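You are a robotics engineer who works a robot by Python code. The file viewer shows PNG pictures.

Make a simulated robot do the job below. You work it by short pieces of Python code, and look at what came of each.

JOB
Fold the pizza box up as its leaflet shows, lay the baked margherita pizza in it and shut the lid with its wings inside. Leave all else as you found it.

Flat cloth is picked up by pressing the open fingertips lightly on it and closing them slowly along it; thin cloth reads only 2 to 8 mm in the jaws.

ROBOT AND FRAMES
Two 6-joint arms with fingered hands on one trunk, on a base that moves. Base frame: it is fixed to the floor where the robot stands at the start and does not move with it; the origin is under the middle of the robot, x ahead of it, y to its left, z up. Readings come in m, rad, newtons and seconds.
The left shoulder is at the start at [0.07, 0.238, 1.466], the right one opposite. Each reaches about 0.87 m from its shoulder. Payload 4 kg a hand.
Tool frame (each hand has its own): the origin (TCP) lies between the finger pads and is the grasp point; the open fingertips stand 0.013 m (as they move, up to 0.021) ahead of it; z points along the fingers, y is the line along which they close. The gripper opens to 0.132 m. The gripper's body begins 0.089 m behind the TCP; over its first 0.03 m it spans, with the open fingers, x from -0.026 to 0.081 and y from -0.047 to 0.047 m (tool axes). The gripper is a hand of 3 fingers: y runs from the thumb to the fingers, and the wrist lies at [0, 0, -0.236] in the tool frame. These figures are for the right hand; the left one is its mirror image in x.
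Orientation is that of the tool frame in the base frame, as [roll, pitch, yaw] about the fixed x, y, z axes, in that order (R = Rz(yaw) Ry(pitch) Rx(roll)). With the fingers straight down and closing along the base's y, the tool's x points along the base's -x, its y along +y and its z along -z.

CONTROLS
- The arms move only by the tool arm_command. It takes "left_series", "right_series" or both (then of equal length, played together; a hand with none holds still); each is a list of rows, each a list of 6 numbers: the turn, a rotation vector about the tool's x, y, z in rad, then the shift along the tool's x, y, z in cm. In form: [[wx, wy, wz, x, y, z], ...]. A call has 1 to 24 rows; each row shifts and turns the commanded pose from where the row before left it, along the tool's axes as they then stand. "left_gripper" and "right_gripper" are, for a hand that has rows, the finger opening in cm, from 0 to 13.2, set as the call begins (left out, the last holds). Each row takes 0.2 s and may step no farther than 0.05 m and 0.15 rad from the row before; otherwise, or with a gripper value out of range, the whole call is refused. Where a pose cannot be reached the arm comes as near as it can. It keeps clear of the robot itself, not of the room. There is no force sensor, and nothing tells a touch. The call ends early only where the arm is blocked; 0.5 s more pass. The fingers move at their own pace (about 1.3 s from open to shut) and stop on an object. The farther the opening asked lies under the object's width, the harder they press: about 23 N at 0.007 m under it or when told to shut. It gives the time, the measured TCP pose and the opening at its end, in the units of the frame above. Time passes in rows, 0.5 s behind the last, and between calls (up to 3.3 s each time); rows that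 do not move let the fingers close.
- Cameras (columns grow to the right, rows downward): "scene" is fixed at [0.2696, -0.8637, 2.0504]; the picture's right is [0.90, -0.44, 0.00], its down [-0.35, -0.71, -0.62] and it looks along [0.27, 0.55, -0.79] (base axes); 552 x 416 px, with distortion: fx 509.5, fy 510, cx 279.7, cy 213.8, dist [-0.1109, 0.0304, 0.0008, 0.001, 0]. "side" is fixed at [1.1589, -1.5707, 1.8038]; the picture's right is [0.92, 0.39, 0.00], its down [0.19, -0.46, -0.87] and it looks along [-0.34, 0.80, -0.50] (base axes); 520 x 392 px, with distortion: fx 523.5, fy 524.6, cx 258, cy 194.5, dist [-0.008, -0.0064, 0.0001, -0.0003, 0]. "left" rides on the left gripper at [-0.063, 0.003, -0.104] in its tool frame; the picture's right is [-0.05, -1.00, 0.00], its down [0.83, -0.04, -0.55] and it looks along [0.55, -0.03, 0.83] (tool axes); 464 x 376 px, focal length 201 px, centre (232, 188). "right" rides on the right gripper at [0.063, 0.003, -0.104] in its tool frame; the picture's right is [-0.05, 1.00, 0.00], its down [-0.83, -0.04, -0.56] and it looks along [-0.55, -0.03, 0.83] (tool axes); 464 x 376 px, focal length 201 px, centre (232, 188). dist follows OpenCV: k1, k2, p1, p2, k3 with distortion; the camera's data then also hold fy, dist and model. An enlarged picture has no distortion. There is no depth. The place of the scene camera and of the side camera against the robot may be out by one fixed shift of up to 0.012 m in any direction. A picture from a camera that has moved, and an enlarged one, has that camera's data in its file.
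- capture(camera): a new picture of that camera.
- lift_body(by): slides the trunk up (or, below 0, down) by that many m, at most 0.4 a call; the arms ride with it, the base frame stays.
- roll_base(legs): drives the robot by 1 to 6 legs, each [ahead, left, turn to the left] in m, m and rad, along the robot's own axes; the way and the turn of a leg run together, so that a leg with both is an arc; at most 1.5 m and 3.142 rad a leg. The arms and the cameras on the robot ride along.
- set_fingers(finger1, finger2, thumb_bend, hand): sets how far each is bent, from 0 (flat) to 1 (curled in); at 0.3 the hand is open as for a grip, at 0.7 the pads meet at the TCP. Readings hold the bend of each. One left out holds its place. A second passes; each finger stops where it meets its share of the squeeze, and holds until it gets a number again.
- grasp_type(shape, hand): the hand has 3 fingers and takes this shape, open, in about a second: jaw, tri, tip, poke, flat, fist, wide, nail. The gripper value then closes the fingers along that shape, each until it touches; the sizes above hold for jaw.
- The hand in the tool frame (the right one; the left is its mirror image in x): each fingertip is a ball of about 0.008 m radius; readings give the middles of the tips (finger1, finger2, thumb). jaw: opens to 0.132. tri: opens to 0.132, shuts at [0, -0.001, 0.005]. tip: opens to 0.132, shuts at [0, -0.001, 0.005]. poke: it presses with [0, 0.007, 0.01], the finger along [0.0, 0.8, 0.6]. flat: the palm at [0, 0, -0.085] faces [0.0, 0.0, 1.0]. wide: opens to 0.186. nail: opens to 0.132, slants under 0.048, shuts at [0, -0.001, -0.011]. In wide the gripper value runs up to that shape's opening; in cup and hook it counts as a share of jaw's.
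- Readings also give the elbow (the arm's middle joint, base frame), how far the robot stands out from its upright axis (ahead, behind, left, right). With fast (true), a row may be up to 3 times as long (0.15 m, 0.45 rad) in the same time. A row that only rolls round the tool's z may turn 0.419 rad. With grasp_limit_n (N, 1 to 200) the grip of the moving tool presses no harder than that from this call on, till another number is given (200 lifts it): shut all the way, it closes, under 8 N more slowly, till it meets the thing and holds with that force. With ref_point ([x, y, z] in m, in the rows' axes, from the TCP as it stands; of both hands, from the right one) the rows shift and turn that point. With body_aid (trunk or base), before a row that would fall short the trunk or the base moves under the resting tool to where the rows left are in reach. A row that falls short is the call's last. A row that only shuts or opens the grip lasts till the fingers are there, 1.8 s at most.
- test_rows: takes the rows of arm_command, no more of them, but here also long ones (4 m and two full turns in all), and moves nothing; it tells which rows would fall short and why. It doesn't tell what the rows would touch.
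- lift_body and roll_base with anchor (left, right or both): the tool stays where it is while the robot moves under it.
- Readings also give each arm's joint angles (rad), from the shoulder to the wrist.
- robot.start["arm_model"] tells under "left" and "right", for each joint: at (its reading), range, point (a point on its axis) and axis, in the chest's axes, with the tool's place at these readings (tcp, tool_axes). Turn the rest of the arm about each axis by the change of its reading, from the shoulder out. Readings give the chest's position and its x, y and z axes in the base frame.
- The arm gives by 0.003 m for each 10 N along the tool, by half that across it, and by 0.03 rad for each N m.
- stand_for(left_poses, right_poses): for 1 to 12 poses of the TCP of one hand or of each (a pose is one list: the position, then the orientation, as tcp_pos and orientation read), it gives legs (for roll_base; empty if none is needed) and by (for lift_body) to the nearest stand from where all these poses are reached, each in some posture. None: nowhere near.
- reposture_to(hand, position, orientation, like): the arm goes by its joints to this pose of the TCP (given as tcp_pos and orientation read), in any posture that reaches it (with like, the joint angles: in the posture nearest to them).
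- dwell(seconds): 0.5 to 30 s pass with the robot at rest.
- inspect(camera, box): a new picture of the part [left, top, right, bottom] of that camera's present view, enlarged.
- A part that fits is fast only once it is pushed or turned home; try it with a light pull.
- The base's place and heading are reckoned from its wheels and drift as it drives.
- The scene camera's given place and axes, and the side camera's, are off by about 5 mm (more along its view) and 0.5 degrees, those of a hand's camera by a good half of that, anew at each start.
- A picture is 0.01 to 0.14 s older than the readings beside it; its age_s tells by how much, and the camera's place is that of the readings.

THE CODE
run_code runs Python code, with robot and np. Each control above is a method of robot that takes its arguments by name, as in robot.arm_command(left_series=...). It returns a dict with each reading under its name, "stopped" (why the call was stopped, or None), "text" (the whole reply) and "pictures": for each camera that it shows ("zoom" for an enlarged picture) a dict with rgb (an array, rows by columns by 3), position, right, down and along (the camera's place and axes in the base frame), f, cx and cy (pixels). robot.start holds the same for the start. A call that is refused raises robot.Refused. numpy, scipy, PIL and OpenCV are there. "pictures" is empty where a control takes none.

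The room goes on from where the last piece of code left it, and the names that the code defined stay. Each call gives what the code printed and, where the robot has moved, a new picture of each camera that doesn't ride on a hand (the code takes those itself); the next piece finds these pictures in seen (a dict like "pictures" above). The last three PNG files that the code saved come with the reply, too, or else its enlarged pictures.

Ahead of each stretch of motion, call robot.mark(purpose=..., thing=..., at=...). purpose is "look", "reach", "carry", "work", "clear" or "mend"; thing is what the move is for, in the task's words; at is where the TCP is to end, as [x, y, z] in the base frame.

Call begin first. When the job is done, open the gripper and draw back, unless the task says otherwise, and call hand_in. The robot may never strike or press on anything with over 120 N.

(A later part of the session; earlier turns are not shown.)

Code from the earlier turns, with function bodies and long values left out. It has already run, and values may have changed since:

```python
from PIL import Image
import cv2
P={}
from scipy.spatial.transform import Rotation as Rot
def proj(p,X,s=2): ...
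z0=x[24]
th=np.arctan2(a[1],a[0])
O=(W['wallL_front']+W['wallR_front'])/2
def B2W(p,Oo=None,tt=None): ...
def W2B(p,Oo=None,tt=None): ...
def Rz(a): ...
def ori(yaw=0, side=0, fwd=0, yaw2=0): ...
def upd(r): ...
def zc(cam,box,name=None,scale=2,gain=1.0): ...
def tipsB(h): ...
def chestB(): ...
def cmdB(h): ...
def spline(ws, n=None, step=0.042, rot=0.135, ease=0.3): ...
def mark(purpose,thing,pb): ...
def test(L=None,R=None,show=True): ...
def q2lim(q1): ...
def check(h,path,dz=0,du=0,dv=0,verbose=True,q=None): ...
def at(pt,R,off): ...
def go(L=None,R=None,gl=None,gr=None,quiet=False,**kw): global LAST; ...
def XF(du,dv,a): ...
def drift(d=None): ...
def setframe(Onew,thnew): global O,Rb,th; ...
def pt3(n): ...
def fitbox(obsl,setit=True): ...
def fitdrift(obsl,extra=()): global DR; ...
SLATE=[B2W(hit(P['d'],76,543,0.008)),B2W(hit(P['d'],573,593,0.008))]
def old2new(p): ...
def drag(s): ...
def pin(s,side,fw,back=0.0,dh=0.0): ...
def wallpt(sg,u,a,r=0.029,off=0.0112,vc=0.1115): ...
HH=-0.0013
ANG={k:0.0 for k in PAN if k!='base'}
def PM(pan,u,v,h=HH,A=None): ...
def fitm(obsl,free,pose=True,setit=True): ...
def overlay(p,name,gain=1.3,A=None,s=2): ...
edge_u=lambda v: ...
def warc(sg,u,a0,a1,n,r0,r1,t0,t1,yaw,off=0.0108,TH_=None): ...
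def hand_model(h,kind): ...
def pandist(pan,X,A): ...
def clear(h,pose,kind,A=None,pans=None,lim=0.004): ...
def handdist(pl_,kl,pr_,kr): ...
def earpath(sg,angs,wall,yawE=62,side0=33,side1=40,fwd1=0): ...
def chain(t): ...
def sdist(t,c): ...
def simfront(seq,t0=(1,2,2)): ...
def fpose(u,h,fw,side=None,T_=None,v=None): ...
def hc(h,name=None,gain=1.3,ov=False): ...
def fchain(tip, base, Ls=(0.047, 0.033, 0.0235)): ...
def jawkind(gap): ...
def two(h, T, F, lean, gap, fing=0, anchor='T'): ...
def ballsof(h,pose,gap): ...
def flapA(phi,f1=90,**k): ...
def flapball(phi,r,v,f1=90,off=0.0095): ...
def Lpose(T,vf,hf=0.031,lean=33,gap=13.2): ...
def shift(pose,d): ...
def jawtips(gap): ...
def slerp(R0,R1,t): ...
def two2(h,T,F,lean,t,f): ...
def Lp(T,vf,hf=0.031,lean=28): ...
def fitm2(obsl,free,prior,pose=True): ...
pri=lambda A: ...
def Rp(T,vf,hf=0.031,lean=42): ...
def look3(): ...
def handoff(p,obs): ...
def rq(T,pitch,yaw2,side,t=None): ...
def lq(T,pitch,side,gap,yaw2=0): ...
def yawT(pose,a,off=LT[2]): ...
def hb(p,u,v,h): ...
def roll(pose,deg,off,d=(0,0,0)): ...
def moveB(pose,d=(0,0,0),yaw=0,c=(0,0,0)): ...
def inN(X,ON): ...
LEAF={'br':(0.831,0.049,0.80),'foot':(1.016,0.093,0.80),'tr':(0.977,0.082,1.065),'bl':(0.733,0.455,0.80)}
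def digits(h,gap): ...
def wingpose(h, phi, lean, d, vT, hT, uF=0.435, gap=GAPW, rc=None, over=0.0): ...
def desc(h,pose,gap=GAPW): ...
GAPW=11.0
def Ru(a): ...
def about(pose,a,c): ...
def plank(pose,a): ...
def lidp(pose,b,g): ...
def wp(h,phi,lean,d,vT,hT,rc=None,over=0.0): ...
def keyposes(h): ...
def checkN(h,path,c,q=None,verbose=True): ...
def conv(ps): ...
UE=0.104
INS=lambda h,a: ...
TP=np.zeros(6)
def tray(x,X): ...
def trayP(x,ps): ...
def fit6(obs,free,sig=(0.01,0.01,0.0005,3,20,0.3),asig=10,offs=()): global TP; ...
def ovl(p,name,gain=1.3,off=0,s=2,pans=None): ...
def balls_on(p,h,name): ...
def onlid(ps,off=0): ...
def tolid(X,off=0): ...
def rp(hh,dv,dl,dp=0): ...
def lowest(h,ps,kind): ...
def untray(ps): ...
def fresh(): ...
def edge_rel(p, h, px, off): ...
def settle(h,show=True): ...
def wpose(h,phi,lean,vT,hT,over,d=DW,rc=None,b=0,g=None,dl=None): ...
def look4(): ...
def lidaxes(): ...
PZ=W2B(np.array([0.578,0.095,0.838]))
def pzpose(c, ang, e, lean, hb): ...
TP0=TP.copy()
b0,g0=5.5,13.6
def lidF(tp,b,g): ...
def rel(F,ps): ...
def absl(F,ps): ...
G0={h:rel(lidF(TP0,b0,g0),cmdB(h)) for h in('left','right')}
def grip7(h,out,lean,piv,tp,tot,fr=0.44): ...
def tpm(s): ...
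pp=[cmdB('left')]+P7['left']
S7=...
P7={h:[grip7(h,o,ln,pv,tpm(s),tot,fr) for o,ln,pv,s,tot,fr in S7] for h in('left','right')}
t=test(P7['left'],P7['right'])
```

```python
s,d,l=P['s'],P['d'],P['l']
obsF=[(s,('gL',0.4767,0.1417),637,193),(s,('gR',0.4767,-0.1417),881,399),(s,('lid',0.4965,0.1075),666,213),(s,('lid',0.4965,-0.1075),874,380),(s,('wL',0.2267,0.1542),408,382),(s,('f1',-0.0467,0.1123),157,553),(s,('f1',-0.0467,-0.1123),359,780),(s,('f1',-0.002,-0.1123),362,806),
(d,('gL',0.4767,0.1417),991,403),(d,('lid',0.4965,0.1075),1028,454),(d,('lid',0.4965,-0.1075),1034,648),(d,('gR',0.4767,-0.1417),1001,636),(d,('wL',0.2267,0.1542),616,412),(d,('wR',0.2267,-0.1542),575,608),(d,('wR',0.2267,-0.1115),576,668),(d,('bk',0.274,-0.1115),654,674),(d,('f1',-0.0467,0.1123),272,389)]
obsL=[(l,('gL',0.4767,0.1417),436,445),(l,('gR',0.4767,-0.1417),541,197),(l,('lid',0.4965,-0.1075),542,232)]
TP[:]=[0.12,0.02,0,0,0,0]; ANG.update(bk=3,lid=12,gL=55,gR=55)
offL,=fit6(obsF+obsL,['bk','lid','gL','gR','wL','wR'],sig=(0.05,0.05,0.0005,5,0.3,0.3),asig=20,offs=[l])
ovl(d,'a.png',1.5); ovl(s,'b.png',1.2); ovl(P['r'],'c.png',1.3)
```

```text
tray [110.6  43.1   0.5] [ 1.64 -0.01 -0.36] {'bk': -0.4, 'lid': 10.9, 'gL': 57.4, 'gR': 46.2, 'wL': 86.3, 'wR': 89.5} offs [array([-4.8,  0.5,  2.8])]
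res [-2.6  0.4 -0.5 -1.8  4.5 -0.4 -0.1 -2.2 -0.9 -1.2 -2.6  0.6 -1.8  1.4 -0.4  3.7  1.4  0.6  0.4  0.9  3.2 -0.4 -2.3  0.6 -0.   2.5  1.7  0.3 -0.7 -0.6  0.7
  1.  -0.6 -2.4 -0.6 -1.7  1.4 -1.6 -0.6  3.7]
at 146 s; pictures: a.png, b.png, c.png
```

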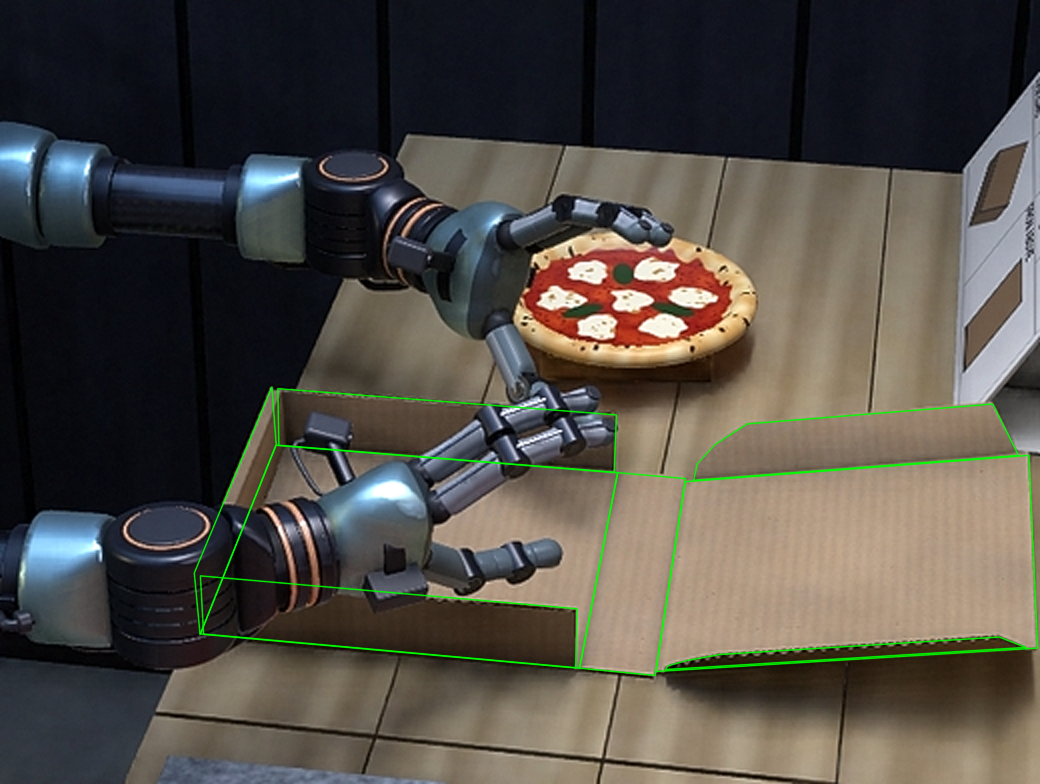

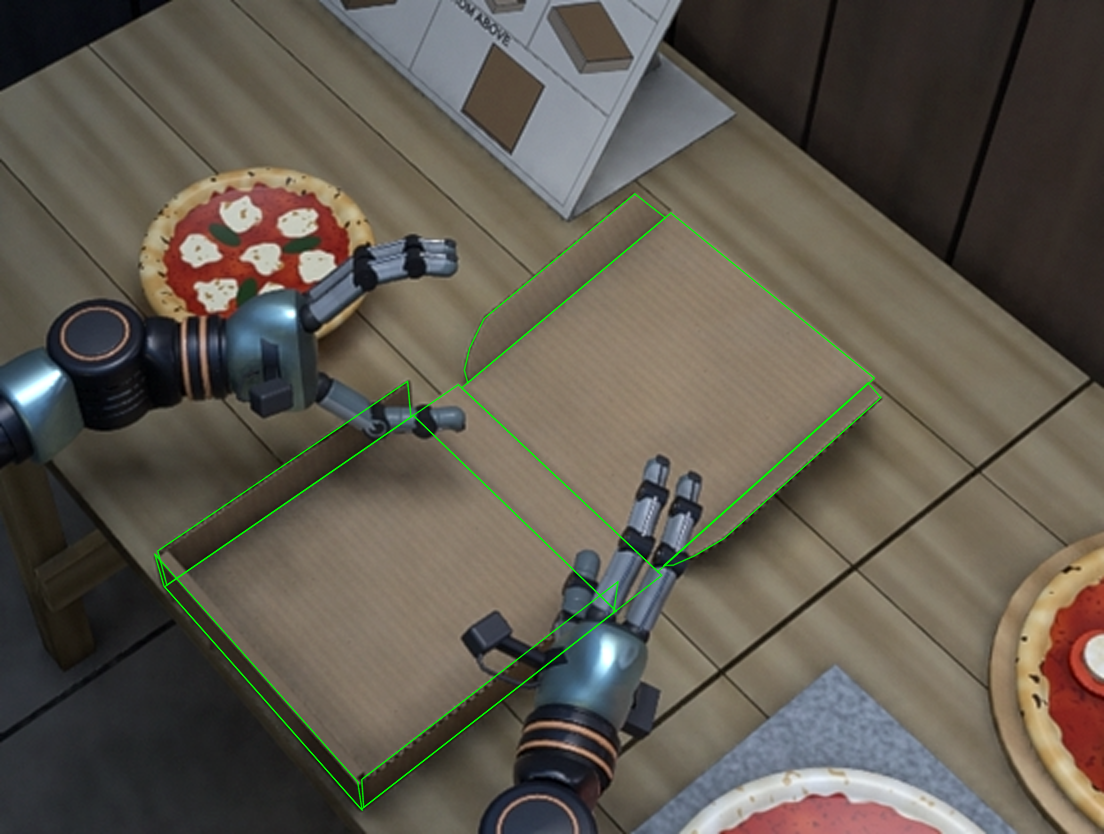

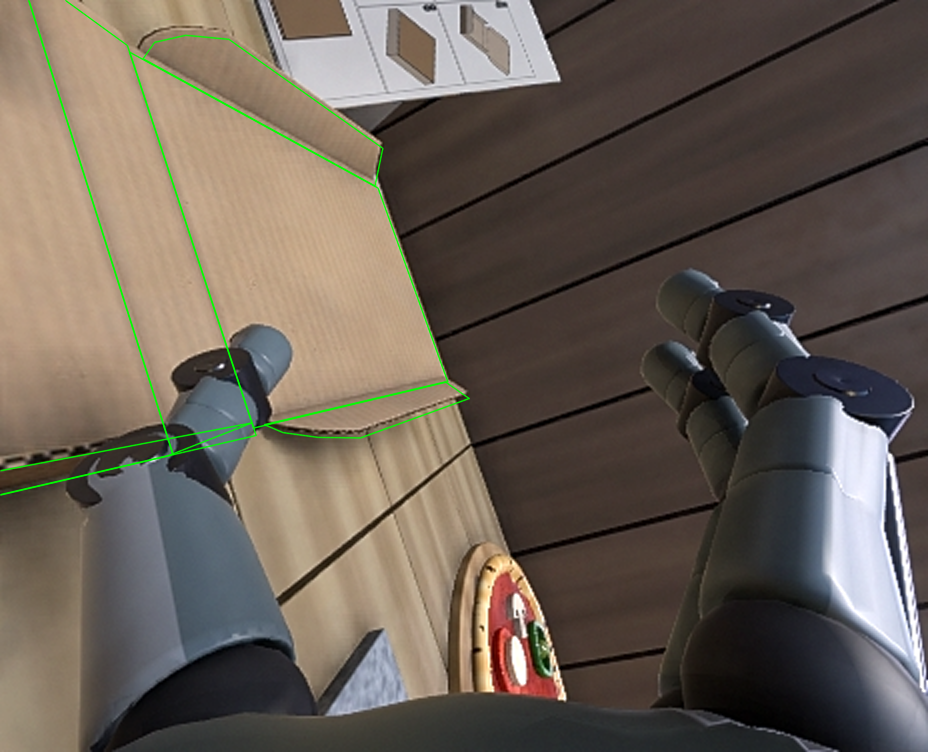

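```python
p1=zc('scene',[205,245,300,345],'a.png',2,1.6); p2=zc('side',[200,195,270,265],'b.png',2,1.8)
print([round(float(edge_u(v)),4) for v in(-0.07,0.04,0.155)],[tray(TP,np.array([-0.0033,v,-0.0026])) for v in(-0.112,0.112)])
im=np.array(Image.open('a.png')); e=proj(p1,np.array([B2W(np.array([edge_u(v),v,-0.0027])) for v in(-0.15,0.25)])); cv2.line(im,tuple(int(x) for x in e[0]),tuple(int(x) for x in e[1]),(255,0,0),1); Image.fromarray(im).save('c.png')
```

```text
[0.1046, 0.1034, 0.1022] [array([ 0.1105, -0.0719, -0.0014]), array([ 0.1041,  0.152 , -0.0028])]
at 146 s; pictures: a.png, b.png, c.png
```

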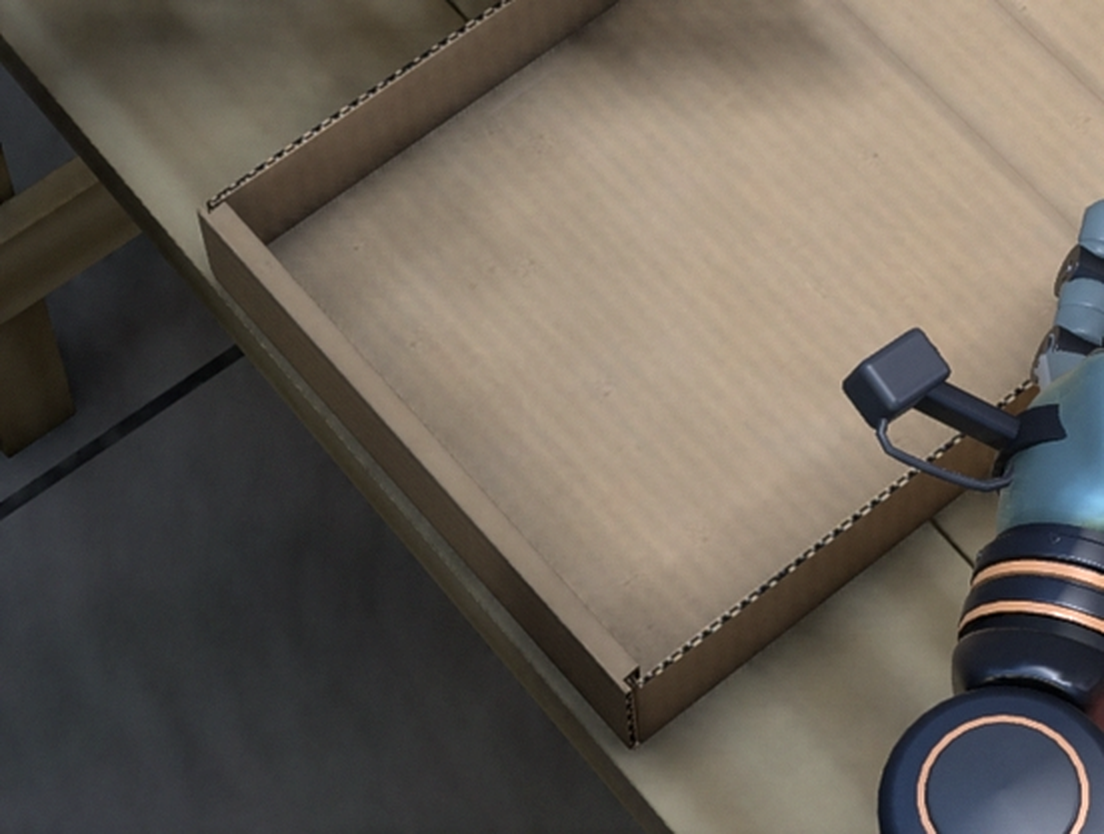

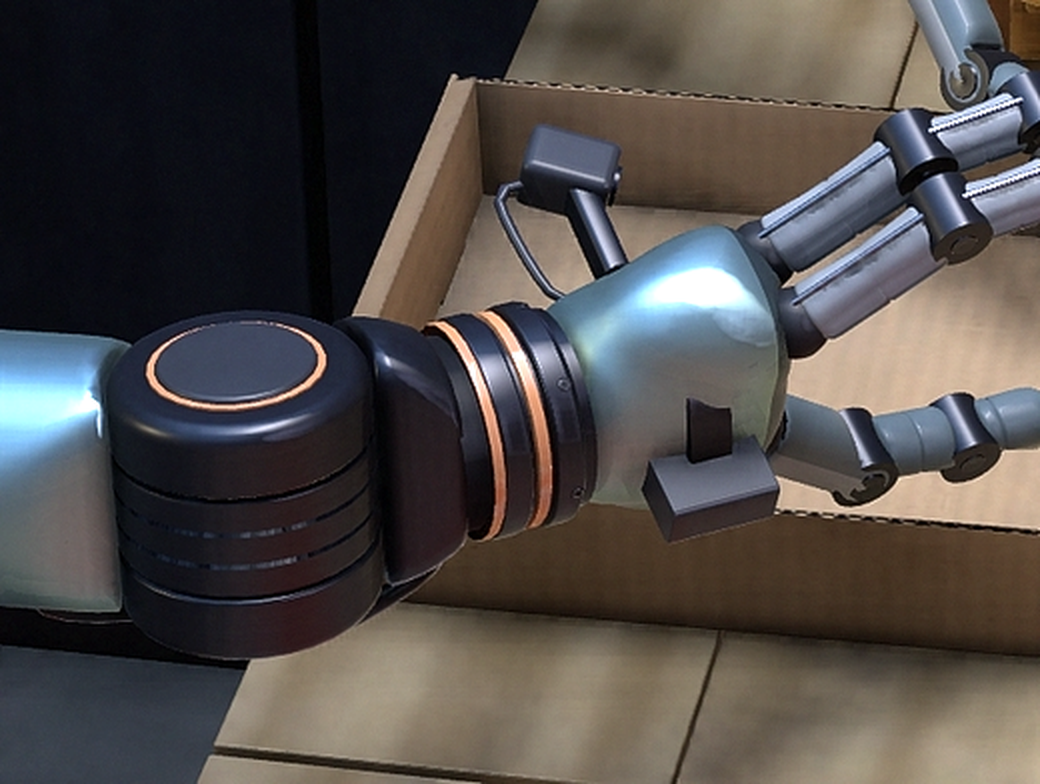

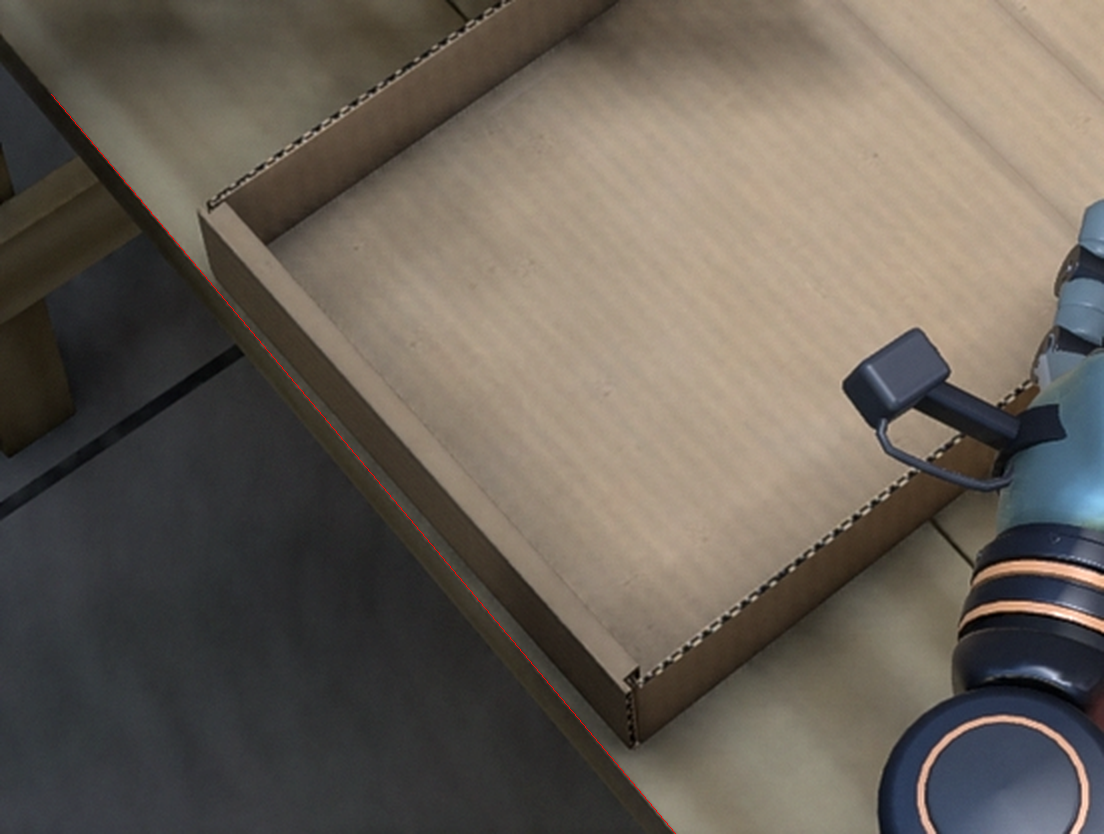

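```python
rr=P['r']
obsR=[(rr,('gR',0.4767,-0.1417),467,392),(rr,('lid',0.4965,-0.1075),449,381),(rr,('gL',0.4767,0.1417),383,146),(rr,('lid',0.4965,0.1075),377,187),(rr,('gL',0.318,0.1417),232,32),(rr,('gR',0.318,-0.1417),362,431)]
obs1=[(p1,('f1',-0.0467,0.1123),200,213),(p1,('f1',-0.0467,-0.1123),627,690),(p1,('f1',-0.002,-0.1123),633,746)]
offL,offR=fit6(obsF+obsL+obsR,['bk','lid','gL','gR','wL','wR'],sig=(0.05,0.05,0.0002,5,0.05,0.05),asig=20,offs=[l,rr])
def rebase():
    global TP,UE
    x=TP.copy(); x[2]=0; x[4:]=0; o=B2W(tray(x,np.zeros(3))); o[2]=z0; setframe(o,th+np.radians(x[3])); TP=np.zeros(6); print('frame',O,np.degrees(th),'edge',edge_u(0),'chest',chestB()[0])
rebase(); UE=0.115
print(desc('left',cmdB('left'),GAPW)); print(desc('right',cmdB('right'),GAPW))
def pinchW(h,phi,s,r,psi):
    sg=1 if h=='left' else -1; p_=np.radians(phi); w=np.array([0,sg*np.cos(p_),np.sin(p_)]); n=np.array([0,sg*np.sin(p_),-np.cos(p_)])
    c=np.array([0.274+s,sg*0.1065,HH])+r*w; z=-w*np.cos(np.radians(psi))+np.array([1.,0,0])*np.sin(np.radians(psi))
    return at(c,np.c_[np.cross(n,z),n,z],(0,0,0.0045))
for s_ in(0.06,0.07):
  for psi in(10,20,28):
    path=[lidp(pinchW('right',52,s_,0.021,psi+(-42-psi)*x**1.5),90*x,10.9+24*x) for x in np.linspace(0,1,8)]
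    o=check('right',path); print('   ',s_,psi,[round(float(q[1]-q2lim(q[0])),2) for q in o],[round(float(q[3]),2) for q in o],np.round(o[0],2))
```

```text
tray [110.5  43.5   0.1] [ 1.64 -0.01 -0.04] {'bk': 1.4, 'lid': 8.7, 'gL': 56.6, 'gR': 48.0, 'wL': 86.7, 'wR': 91.2} offs [array([-5.1,  0.1,  3.3]), array([0.4, 2.2, 1.4])]
res [-2.6 -0.2 -1.2 -2.4  4.5 -0.6 -0.3 -1.5 -0.8 -1.2 -2.9  0.4 -1.9  2.1 -0.7  4.1  2.   0.3  0.7  0.8  3.3  1.2 -1.9  0.3 -0.2  2.3  1.8  0.4 -0.8  0.4  0.6
  0.  -0.7 -2.8 -1.1 -1.9  1.2 -1.3  0.1  3.7  1.8  2.6 -2.1 -2.   0.1 -0.8  1.3 -1.8 -0.8  1.4 -0.  -0.1]
frame [ 0.4385 -0.2341  0.8023] 14.295036598557436 edge -0.007098506776113115 chest [-0.38   -0.024   0.4739]
f1 [0.239 0.086 0.191] f2 [0.252 0.104 0.181] th [0.216 0.051 0.071] y [0.23  0.346 0.91 ] z [ 0.812 -0.583  0.016] wrist [0.035 0.214 0.125]
f1 [ 0.23  -0.127  0.194] f2 [ 0.242 -0.146  0.185] th [ 0.207 -0.099  0.072] y [ 0.222 -0.303  0.927] z [ 0.826  0.564 -0.014] wrist [ 0.023 -0.254  0.135]
right 8 err 0.0000 margin 0.29 chest 0.059 elbow 0.53 q [-0.18 -0.11  0.    1.78  1.01 -0.56  0.04]
    0.06 10 [0.32, 0.25, 0.21, 0.19, 0.18, 0.16, 0.12, 0.06] [0.53, 1.01, 1.25, 1.43, 1.57, 1.68, 1.76, 1.78] [ 0.86  0.01  0.    0.53  0.75 -1.12  1.31]
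right 8 err 0.0000 margin 0.29 chest 0.059 elbow 0.86 q [-0.18 -0.11  0.    1.78  1.01 -0.56  0.04]
    0.06 20 [0.25, 0.2, 0.18, 0.19, 0.19, 0.17, 0.13, 0.06] [0.86, 1.13, 1.29, 1.42, 1.54, 1.65, 1.74, 1.78] [ 0.64 -0.01  0.    0.86  0.74 -1.03  1.39]
right 8 err 0.0000 margin 0.29 chest 0.059 elbow 1.00 q [-0.18 -0.11  0.    1.78  1.01 -0.56  0.04]
    0.06 28 [0.2, 0.17, 0.17, 0.18, 0.19, 0.18, 0.14, 0.06] [1.0, 1.18, 1.29, 1.4, 1.5, 1.62, 1.72, 1.78] [ 0.53 -0.02  0.    1.    0.74 -0.9   1.4 ]
right 8 err 0.0000 margin 0.27 chest 0.054 elbow 0.30 q [-0.2  -0.12  0.    1.83  0.97 -0.58  0.07]
    0.07 10 [0.34, 0.26, 0.21, 0.19, 0.18, 0.16, 0.12, 0.05] [0.3, 0.96, 1.23, 1.43, 1.59, 1.71, 1.8, 1.83] [ 0.98  0.01  0.    0.3   0.79 -1.04  1.23]
right 8 err 0.0000 margin 0.29 chest 0.054 elbow 0.78 q [-0.2  -0.12  0.    1.83  0.97 -0.58  0.07]
    0.07 20 [0.26, 0.21, 0.19, 0.19, 0.19, 0.17, 0.13, 0.05] [0.78, 1.09, 1.27, 1.42, 1.56, 1.68, 1.78, 1.83] [ 0.69 -0.    0.    0.78  0.75 -1.    1.36]
right 8 err 0.0000 margin 0.29 chest 0.054 elbow 0.94 q [-0.2  -0.12  0.    1.83  0.97 -0.58  0.07]
    0.07 28 [0.21, 0.18, 0.17, 0.18, 0.19, 0.18, 0.14, 0.05] [0.94, 1.14, 1.28, 1.4, 1.53, 1.65, 1.76, 1.83] [ 0.57 -0.02  0.    0.94  0.75 -0.88  1.38]
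at 146 s; pictures: none, as the robot has not moved
```

```python
tL,f1L,_a=digits('left',GAPW); f2L=f1L*[-1,1,1]
def holdpose(T,ang,lean,hb=0.008):
    T=np.array([T[0],T[1],hb]); return two2('left',T,T+[np.cos(np.radians(ang)),np.sin(np.radians(ang)),0],lean,tL,f2L)
Aend=dict(ANG,bk=90,lid=35,gL=56,gR=52); Rend=lidp(pinchW('right',52,0.062,0.021,-42),90,35)
for T,ang,lean in[((0.06,-0.03),30,42),((0.06,-0.03),30,48),((0.06,-0.02),25,45),((0.05,-0.02),20,45),((0.07,-0.03),40,48),((0.05,-0.035),20,48)]:
    ps=holdpose(T,ang,lean); print(T,ang,lean,desc('left',ps,GAPW)); check('left',[ps,shift(ps,(0,0,0.05))])
    print('    ',clear('left',ps,jawkind(GAPW),Aend,['wL','f1','f3','bk','lid','gL'],0.025),handdist(ps,jawkind(GAPW),Rend,jawkind(0.3)))
```

```text
(0.06, -0.03) 30 42 f1 [0.177 0.017 0.024] f2 [0.17  0.034 0.008] th [ 0.06  -0.03   0.008] y [0.896 0.44  0.067] z [ 0.339 -0.577 -0.743] wrist [0.036 0.137 0.191]
left 2 err 0.0000 margin 0.10 chest -0.136 elbow 1.74 q [ 0.03 -0.31  0.    1.87  0.33 -1.53  0.44]
     {'wL:blk': 9.0, 'gL:wrist': 3.1} (0.101, 'th.tip', 'th.1')
(0.06, -0.03) 30 48 f1 [0.176 0.019 0.026] f2 [0.17  0.034 0.008] th [ 0.06  -0.03   0.008] y [0.892 0.446 0.073] z [ 0.376 -0.641 -0.669] wrist [0.026 0.153 0.174]
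left 2 err 0.0000 margin 0.16 chest -0.072 elbow 1.73 q [-0.   -0.24  0.    1.87  0.48 -1.44  0.42]
     {'wL:blk': 9.0, 'gL:wrist': 9.0} (0.101, 'th.tip', 'th.1')
(0.06, -0.02) 25 45 f1 [0.18  0.018 0.025] f2 [0.175 0.034 0.008] th [ 0.06  -0.02   0.008] y [0.929 0.363 0.07 ] z [ 0.303 -0.639 -0.707] wrist [0.046 0.157 0.183]
left 2 err 0.0000 margin 0.19 chest -0.044 elbow 1.70 q [ 0.06 -0.21  0.    1.83  0.49 -1.53  0.39]
     {'wL:blk': 9.0, 'gL:wrist': 2.3} (0.108, 'th.tip', 'th.1')
(0.05, -0.02) 20 45 f1 [0.173 0.007 0.025] f2 [0.17  0.024 0.008] th [ 0.05  -0.02   0.008] y [0.957 0.281 0.07 ] z [ 0.246 -0.663 -0.707] wrist [0.052 0.158 0.183]
left 2 err 0.0000 margin 0.19 chest -0.037 elbow 1.68 q [ 0.08 -0.21  0.    1.81  0.52 -1.58  0.34]
     {'wL:blk': 9.0, 'gL:wrist': -1.7} (0.106, 'f1.tip', 'th.2')
(0.07, -0.03) 40 48 f1 [0.176 0.038 0.026] f2 [0.168 0.052 0.008] th [ 0.07  -0.03   0.008] y [0.801 0.594 0.073] z [ 0.481 -0.566 -0.669] wrist [0.005 0.144 0.174]
left 2 err 0.0000 margin 0.10 chest -0.131 elbow 1.80 q [-0.07 -0.3   0.    1.93  0.37 -1.35  0.52]
     {'wL:f2.0': 9.0, 'wL:f2.1': 9.0, 'wL:blk': 9.0} (0.097, 'th.tip', 'th.1')
(0.05, -0.035) 20 48 f1 [ 0.173 -0.007  0.026] f2 [0.17  0.009 0.008] th [ 0.05  -0.035  0.008] y [0.956 0.284 0.073] z [ 0.259 -0.697 -0.669] wrist [0.049 0.151 0.174]
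left 2 err 0.0000 margin 0.17 chest -0.057 elbow 1.66 q [ 0.07 -0.23  0.    1.79  0.55 -1.54  0.31]
     {'wL:blk': 9.0, 'f3:th.1': 9.0, 'gL:wrist': -0.4} (0.094, 'f1.tip', 'th.2')
at 146 s; pictures: none, as the robot has not moved
```

```python
def clear2(h,pose,kind,A,pans,lim=0.025):
    nm,C_,r_=hand_model(h,kind); X=pose[0]+C_@pose[1].T; out={}
    for pan in pans:
        dd=pandist(pan,X,A)-r_; i=int(np.argmin(dd))
        if dd[i]<lim: out[pan]=(nm[i],round(float(dd[i])*1000,1))
    return out
for T,ang,lean in[((0.055,0.015),15,50),((0.05,0.005),15,52),((0.05,0.0),12,55),((0.05,0.02),10,48),((0.05,-0.01),20,55)]:
    ps=holdpose(T,ang,lean); print(T,ang,lean,desc('left',ps,GAPW)); check('left',[ps,shift(ps,(0,0,0.05))])
    print('    ',clear2('left',ps,jawkind(GAPW),Aend,['wL','f1','f3','bk','lid','gL'],0.04),handdist(ps,jawkind(GAPW),Rend,jawkind(0.3)))
```

```text
(0.055, 0.015) 15 50 f1 [0.18  0.033 0.026] f2 [0.178 0.048 0.008] th [0.055 0.015 0.008] y [0.976 0.203 0.075] z [ 0.203 -0.739 -0.643] wrist [0.068 0.206 0.168]
left 2 err 0.0000 margin 0.37 chest 0.142 elbow 1.59 q [ 0.12 -0.03  0.    1.72  0.8  -1.55  0.28]
     {'wL': ('blk', 8.1), 'f1': ('th.2', 38.5), 'f3': ('th.2', 32.2), 'bk': ('f1.tip', 39.4), 'lid': ('cam', 30.3), 'gL': ('palm', 8.1)} (0.13, 'f1.tip', 'th.2')
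(0.05, 0.005) 15 52 f1 [0.175 0.023 0.027] f2 [0.173 0.038 0.008] th [0.05  0.005 0.008] y [0.976 0.205 0.077] z [ 0.209 -0.76  -0.616] wrist [0.062 0.201 0.161]
left 2 err 0.0000 margin 0.36 chest 0.126 elbow 1.59 q [ 0.1  -0.04  0.    1.73  0.82 -1.53  0.27]
     {'wL': ('blk', -0.6), 'f1': ('th.2', 33.4), 'f3': ('th.2', 27.1), 'lid': ('f1.1', 36.2), 'gL': ('palm', 15.9)} (0.121, 'f1.tip', 'th.2')
(0.05, 0.0) 12 55 f1 [0.175 0.013 0.028] f2 [0.175 0.026 0.008] th [0.05  0.    0.008] y [0.984 0.158 0.08 ] z [ 0.175 -0.8   -0.574] wrist [0.071 0.203 0.151]
left 2 err 0.0000 margin 0.37 chest 0.135 elbow 1.53 q [ 0.12 -0.04  0.    1.67  0.89 -1.53  0.21]
     {'wL': ('blk', -8.1), 'f1': ('th.2', 34.1), 'f3': ('th.2', 27.8), 'lid': ('f1.1', 35.1), 'gL': ('palm', 16.2)} (0.111, 'f1.tip', 'th.2')
(0.05, 0.02) 10 48 f1 [0.176 0.026 0.026] f2 [0.175 0.042 0.008] th [0.05  0.02  0.008] y [0.991 0.114 0.073] z [ 0.134 -0.731 -0.669] wrist [0.081 0.203 0.174]
left 2 err 0.0000 margin 0.37 chest 0.135 elbow 1.56 q [ 0.17 -0.03  0.    1.69  0.79 -1.63  0.23]
     {'wL': ('blk', 10.2), 'f1': ('th.2', 35.2), 'f3': ('th.2', 28.8), 'lid': ('cam', 29.1), 'gL': ('palm', 3.5)} (0.124, 'f1.tip', 'th.2')
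(0.05, -0.01) 20 55 f1 [0.172 0.02  0.028] f2 [0.17  0.034 0.008] th [ 0.05  -0.01   0.008] y [0.953 0.293 0.08 ] z [ 0.285 -0.768 -0.574] wrist [0.042 0.194 0.151]
left 2 err 0.0000 margin 0.33 chest 0.098 elbow 1.63 q [ 0.04 -0.07  0.    1.77  0.82 -1.44  0.3 ]
     {'wL': ('blk', -9.9), 'f1': ('th.1', 29.4), 'f3': ('th.1', 23.0), 'gL': ('palm', 29.2)} (0.117, 'f1.tip', 'th.2')
at 146 s; pictures: none, as the robot has not moved
```

```python
GH=8.5; tL,f1L,_a=digits('left',GH); f2L=f1L*[-1,1,1]
for T,ang,lean in[((0.036,0.02),20,47),((0.036,0.015),15,48),((0.036,0.02),25,49),((0.04,0.025),18,46)]:
    ps=holdpose(T,ang,lean); print(T,ang,lean,desc('left',ps,GH)); check('left',[ps,shift(ps,(0,0,0.05))])
    print('    ',clear2('left',ps,jawkind(GH),Aend,['wL','f1','f3','bk','lid','gL'],0.04),handdist(ps,jawkind(GH),Rend,jawkind(0.3)))
# right hand, open about the wing
A0=dict(ANG); print(A0)
nail2=([(-0.030,-0.088),(-0.056,-0.051),(-0.043,-0.0215),(-0.022,-0.0120)],[(0.036,-0.092),(0.058,-0.052),(0.043,-0.0224),(0.022,-0.0107)])
for kind,nm in((jawkind(2.8),'jaw'),(nail2,'nail')):
    ps=lidp(pinchW('right',50,0.064,0.021,15),ANG['bk'],ANG['lid'])
    if nm=='nail': ps=shift(ps,ps[1][:,2]*0.016)
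    print(nm,lowest('right',ps,kind),clear2('right',ps,kind,A0,['wR','bk','lid','gR'],0.03))
print(W2B(SLATE[0]),W2B(SLATE[1]),W2B(np.array([0.578,0.095,0.838])))
```

```text
(0.036, 0.02) 20 47 f1 [0.135 0.039 0.025] f2 [0.132 0.055 0.008] th [0.036 0.02  0.008] y [0.959 0.268 0.09 ] z [ 0.256 -0.685 -0.682] wrist [0.023 0.199 0.177]
left 2 err 0.0000 margin 0.34 chest 0.108 elbow 1.77 q [-0.01 -0.06  0.    1.91  0.69 -1.56  0.34]
     {'wL': ('f2.0', 8.2), 'f1': ('th.1', 6.5), 'f3': ('th.1', 0.2), 'gL': ('palm', 36.9)} (0.135, 'f1.tip', 'th.2')
(0.036, 0.015) 15 48 f1 [0.136 0.025 0.026] f2 [0.134 0.041 0.008] th [0.036 0.015 0.008] y [0.978 0.185 0.091] z [ 0.198 -0.716 -0.669] wrist [0.038 0.197 0.174]
left 2 err 0.0000 margin 0.34 chest 0.106 elbow 1.71 q [ 0.04 -0.06  0.    1.85  0.73 -1.6   0.28]
     {'wL': ('blk', 7.9), 'f1': ('th.1', 9.5), 'f3': ('th.1', 3.2), 'gL': ('palm', 31.9)} (0.122, 'f1.tip', 'th.2')
(0.036, 0.02) 25 49 f1 [0.132 0.048 0.026] f2 [0.128 0.063 0.008] th [0.036 0.02  0.008] y [0.931 0.354 0.093] z [ 0.324 -0.681 -0.656] wrist [0.005 0.203 0.171]
left 2 err 0.0000 margin 0.35 chest 0.119 elbow 1.81 q [-0.07 -0.05  0.    1.95  0.71 -1.48  0.39]
     {'wL': ('f2.1', -0.4), 'f1': ('th.1', 2.8), 'f3': ('th.1', -3.5)} (0.143, 'f1.tip', 'th.2')
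(0.04, 0.025) 18 46 f1 [0.139 0.04  0.025] f2 [0.137 0.056 0.008] th [0.04  0.025 0.008] y [0.968 0.233 0.089] z [ 0.228 -0.682 -0.695] wrist [0.034 0.202 0.18 ]
left 2 err 0.0000 margin 0.35 chest 0.120 elbow 1.74 q [ 0.03 -0.05  0.    1.88  0.7  -1.59  0.33]
     {'wL': ('f2.1', 7.2), 'f1': ('th.1', 12.0), 'f3': ('th.1', 5.7), 'gL': ('palm', 29.4)} (0.135, 'f1.tip', 'th.2')
{'wR': np.float64(91.21501352849859), 'wL': np.float64(86.69314886863313), 'eR': 90, 'eL': 90, 'f1': 88, 'f2': 77, 'f3': 103, 'bk': np.float64(1.415674581076363), 'lid': np.float64(8.684989171120092), 'gR': np.float64(48.00178410844236), 'gL': np.float64(56.566174336562135)}
jaw ('f2.tip', array([ 0.326, -0.134, -0.001])) {'lid': ('f2.tip', 16.9), 'gR': ('f1.tip', 11.4)}
nail ('f2.2', array([ 0.324, -0.158, -0.008])) {'lid': ('f2.tip', 17.1), 'gR': ('f1.tip', 11.4)}
[ 0.0102 -0.242   0.008 ] [ 0.3097 -0.2438  0.008 ] [0.2165 0.2845 0.0357]
at 146 s; pictures: none, as the robot has not moved
```

```python
SP,RP,PHI,PSI0=0.066,0.022,50,15
hold=holdpose((0.046,0.02),16,46.5); print(desc('left',hold,GH),clear2('left',hold,jawkind(GH),Aend,['wL','f1','f3','bk','lid','gL'],0.04))
pin=lidp(pinchW('right',PHI,SP,RP,PSI0),ANG['bk'],ANG['lid'])
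back=lambda ps,dd:(ps[0]-ps[1][:,2]*dd,ps[1])
r0=cmdB('right'); l0=cmdB('left')
def rmix(Ra,Rb_,s): return Rot.from_rotvec(s*Rot.from_matrix(Rb_@Ra.T).as_rotvec()).as_matrix()@Ra
Rpath=spline([r0,(np.array([0.255,-0.145,0.135]),rmix(r0[1],pin[1],0.5)),back(pin,0.05)])
Rpath+=[back(pin,0.028),back(pin,0.010),pin]
n=len(Rpath)
Lpath=spline([l0,(np.array([0.15,0.065,0.115]),rmix(l0[1],hold[1],0.6)),shift(hold,(0,0.012,0.05))],n=n-4)+[shift(hold,(0,0.004,0.022)),shift(hold,(0,0,0.005)),shift(hold,(0,0,-0.002)),shift(hold,(0,0,-0.006))]
for h,pa in(('left',Lpath),('right',Rpath)):
    o=check(h,pa); print([round(float(q[1]-q2lim(q[0])),2) for q in o])
for i,(a,b_) in enumerate(zip(Lpath,Rpath)):
    g=max(2.0,13.2-2.0*max(0,i-1))
    print(i,clear2('left',a,jawkind(GH if i>2 else 11),A0,['wL','f1','f3','gL'],0.012),clear2('right',b_,jawkind(g),A0,['wR','bk','lid','gR'],0.012),lowest('right',b_,jawkind(g))[1],handdist(a,jawkind(GH),b_,jawkind(g))[0])
t=test(Lpath,Rpath)
```

```text
f1 [0.146 0.032 0.025] f2 [0.144 0.048 0.008] th [0.046 0.02  0.008] y [0.976 0.2   0.089] z [ 0.206 -0.696 -0.688] wrist [0.046 0.198 0.179] {'wL': ('blk', 12.5), 'f1': ('th.1', 19.2), 'f3': ('th.1', 12.8), 'gL': ('palm', 22.9)}
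left 20 err 0.0000 margin 0.35 chest 0.118 elbow 1.62 q [ 0.04 -0.05  0.    1.68  0.72 -1.47  0.18]
[0.17, 0.18, 0.18, 0.19, 0.19, 0.2, 0.2, 0.2, 0.2, 0.2, 0.2, 0.19, 0.18, 0.17, 0.16, 0.15, 0.13, 0.12, 0.12, 0.12]
right 20 err 0.0000 margin 0.35 chest 0.119 elbow 0.60 q [ 0.8   0.01  0.    0.6   0.81 -1.07  1.31]
[0.14, 0.13, 0.13, 0.12, 0.12, 0.12, 0.12, 0.13, 0.14, 0.16, 0.17, 0.2, 0.23, 0.25, 0.28, 0.31, 0.34, 0.32, 0.31, 0.31]
0 {} {} [ 0.202 -0.094  0.056] 0.132
1 {} {} [ 0.201 -0.093  0.06 ] 0.13
2 {} {} [ 0.204 -0.096  0.073] 0.133
3 {} {} [ 0.187 -0.108  0.084] 0.139
4 {} {} [ 0.194 -0.111  0.094] 0.146
5 {} {} [ 0.202 -0.114  0.104] 0.155
6 {} {} [ 0.212 -0.119  0.113] 0.167
7 {} {} [ 0.264 -0.161  0.118] 0.176
8 {} {} [ 0.269 -0.163  0.115] 0.175
9 {} {} [ 0.273 -0.164  0.11 ] 0.176
10 {} {} [ 0.278 -0.165  0.101] 0.179
11 {} {} [ 0.283 -0.165  0.091] 0.183
12 {} {} [ 0.289 -0.165  0.08 ] 0.19
13 {} {} [ 0.294 -0.165  0.068] 0.198
14 {} {} [ 0.299 -0.165  0.057] 0.206
15 {} {} [ 0.304 -0.164  0.047] 0.215
16 {} {} [ 0.308 -0.163  0.037] 0.22
17 {} {'gR': ('f2.tip', 9.7)} [ 0.317 -0.149  0.022] 0.214
18 {'wL': ('blk', 11.0)} {'gR': ('f1.tip', 7.1)} [ 0.324 -0.138  0.01 ] 0.211
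19 {'wL': ('blk', 8.2)} {'gR': ('f1.tip', 7.4)} [ 0.327 -0.132  0.003] 0.209
every row is in reach
at 146 s; pictures: scene, side
```

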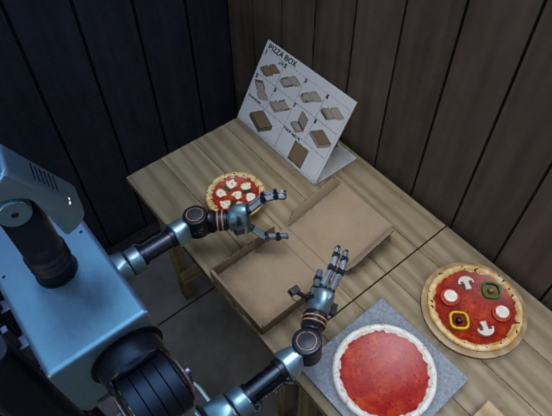

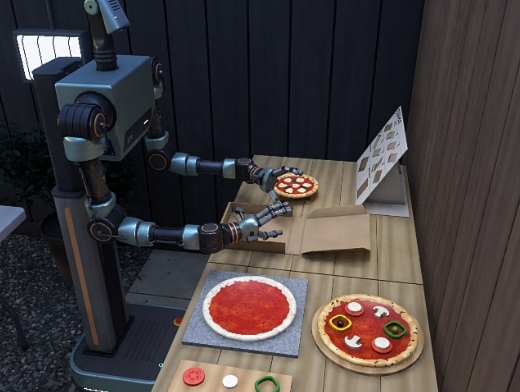

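```python
oR=np.array([0.0004,0.002,0.0015])
Rpath=[shift(ps,oR*min(1,i/10)) for i,ps in enumerate(Rpath)]
mark('mend','pizza box lid',Rpath[-1][0])
upd(robot.grasp_type(shape='jaw',hand='right'))
r=go(L=Lpath,R=Rpath,gl=GH,gr=2.0)
P['d']=zc('side',[190,150,360,275],None,2,1.5); P['s']=zc('scene',[200,150,420,340],'a.png',2,1.2); P['l']=hc('left','b.png',1.3); P['r']=hc('right','c.png',1.3)
ovl(P['s'],'a.png',1.2); ovl(P['l'],'b.png',1.3); ovl(P['r'],'c.png',1.3)
```

```text
left tcp [0.0943 0.0337 0.0158] err mm [-0.4 -0.2  5.5] rot [-0.012  0.005  0.001] gap 0.0851 q [0.033, -0.044, 0.0, 1.703, 0.74, -1.485, 0.199]
   tips [[0.1464, 0.0324, 0.0252], [0.1434, 0.0475, 0.0071], [0.0463, 0.0205, 0.0093]] tool [[-0.0118, 0.0514, 0.0051], [0.0119, 0.05, 0.0062], [-0.0004, -0.05, 0.004]]
right tcp [ 0.3344 -0.1199  0.0328] err mm [-0.3  1.5  0.3] rot [-0.002 -0.006  0.006] gap 0.0199 q [0.773, 0.007, 0.0, 0.663, 0.789, -1.082, 1.332]
   tips [[0.349, -0.1329, 0.023], [0.3272, -0.1287, 0.0133], [0.3334, -0.102, 0.0425]] tool [[0.0118, 0.0179, 0.0043], [-0.0124, 0.0181, 0.0051], [-0.0002, -0.02, 0.0042]]
chest [-0.3805 -0.0245  0.4743] t 151.0
at 151 s; pictures: scene, side, a.png, b.png, c.png
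```

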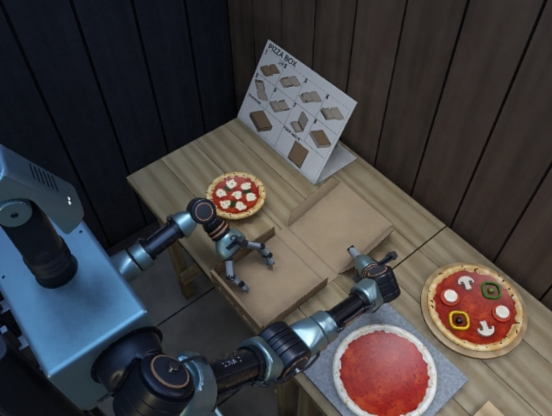

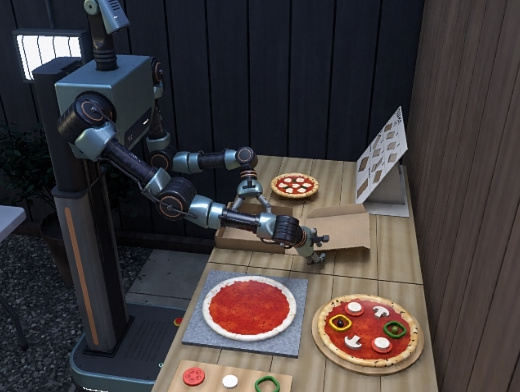

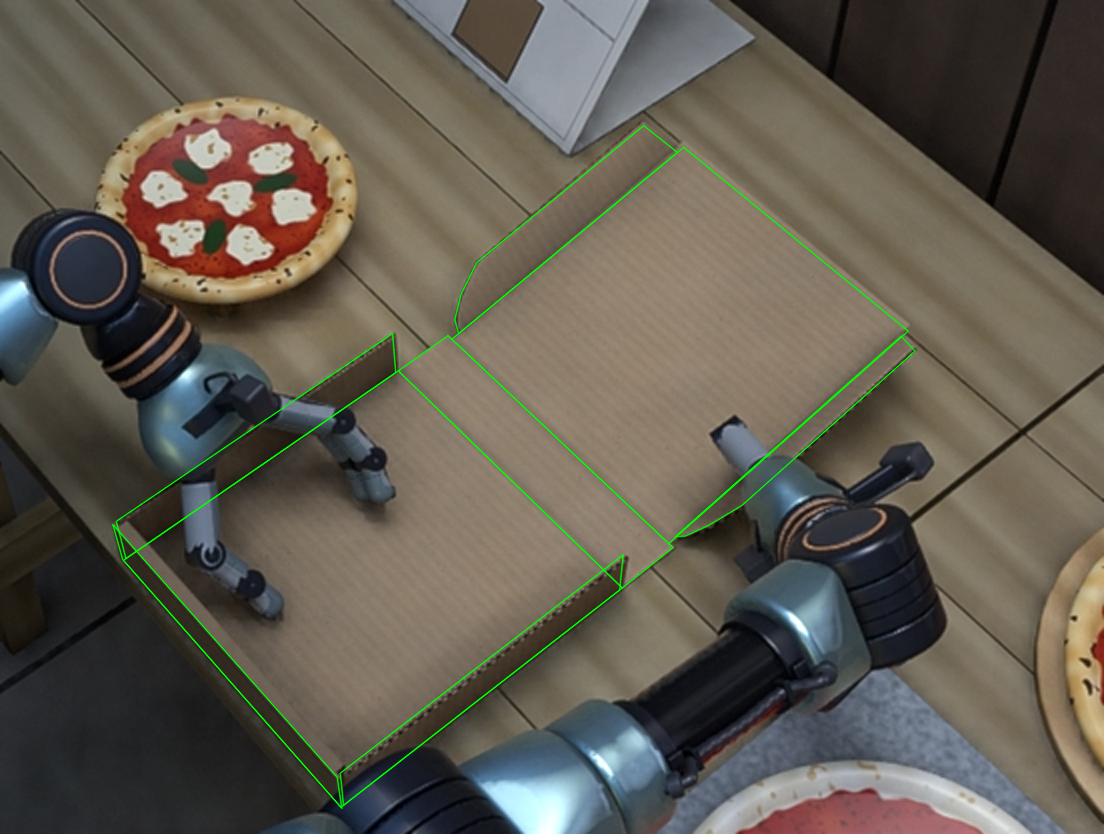

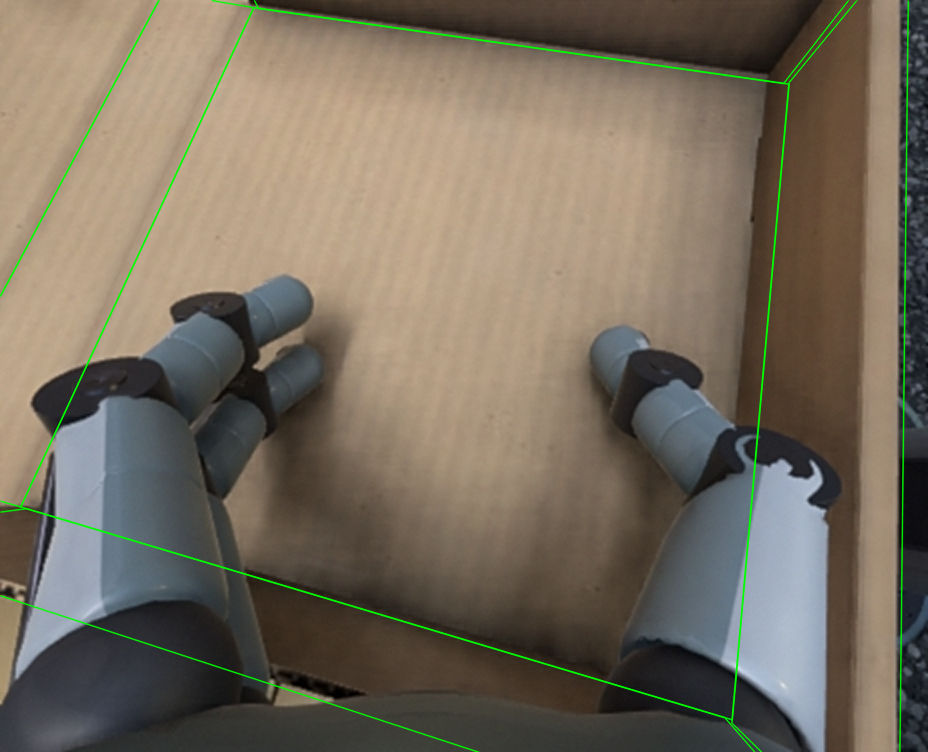

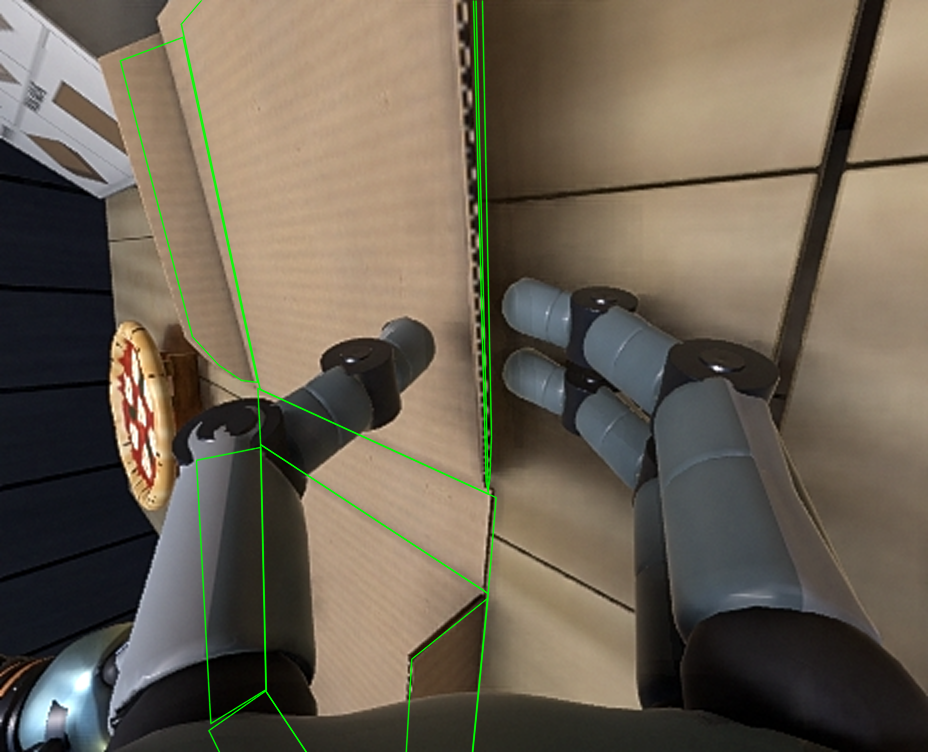

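```python
s,rr=P['s'],P['r']; d=P['d']
ovl(d,'a.png',1.5)
obsR=[(rr,('gL',0.4767,0.1417),100,57),(rr,('lid',0.4965,0.1075),157,17),(rr,('wR',0.2267,-0.1542),409,656),(rr,('bk',0.274,-0.1115),492,493),(rr,('gL',0.318,0.1417),184,331),(rr,('wR',0.2267,-0.1115),486,593)]
obsF=[(s,('gL',0.4767,0.1417),642,123),(s,('lid',0.4965,0.1075),681,144),(s,('lid',0.4965,-0.1075),907,325),(s,('gR',0.4767,-0.1417),914,346),(s,('wL',0.2267,0.1542),393,334),(s,('wR',0.2267,-0.1542),623,557),(s,('f1',-0.0467,0.1123),113,524)]
offR,=fit6(obsF+obsR,['bk','lid','gL','gR'],sig=(0.003,0.003,0.0002,1,0.05,0.05),asig=5,offs=[rr]); settle('right')
print(tolid(tipsB('right'),offR))
ovl(rr,'b.png',1.3,offR)
```

```text
tray [-0.7 -1.3 -0.1] [ 0.12 -0.03  0.04] {'bk': 2.5, 'lid': 9.6, 'gL': 55.0, 'gR': 49.1} offs [array([2.5, 1.7, 1.4])]
res [-1.5 -2.1  1.3 -2.6  1.4  0.5 -0.2  0.2 -0.9  0.9  0.4 -1.  -0.4  2.5 -0.2 -1.5  2.7 -2.5 -1.2 -1.2 -0.4  0.5  2.1  4.5 -1.3  1.3]
right settled by mm [0.6 0.2 0.4] err to cmd [0.3 1.7 0.6]
[[ 0.3505 -0.1336  0.0044]
 [ 0.3271 -0.1292 -0.0006]
 [ 0.3393 -0.1026  0.0267]]
at 151 s; pictures: a.png, b.png
```

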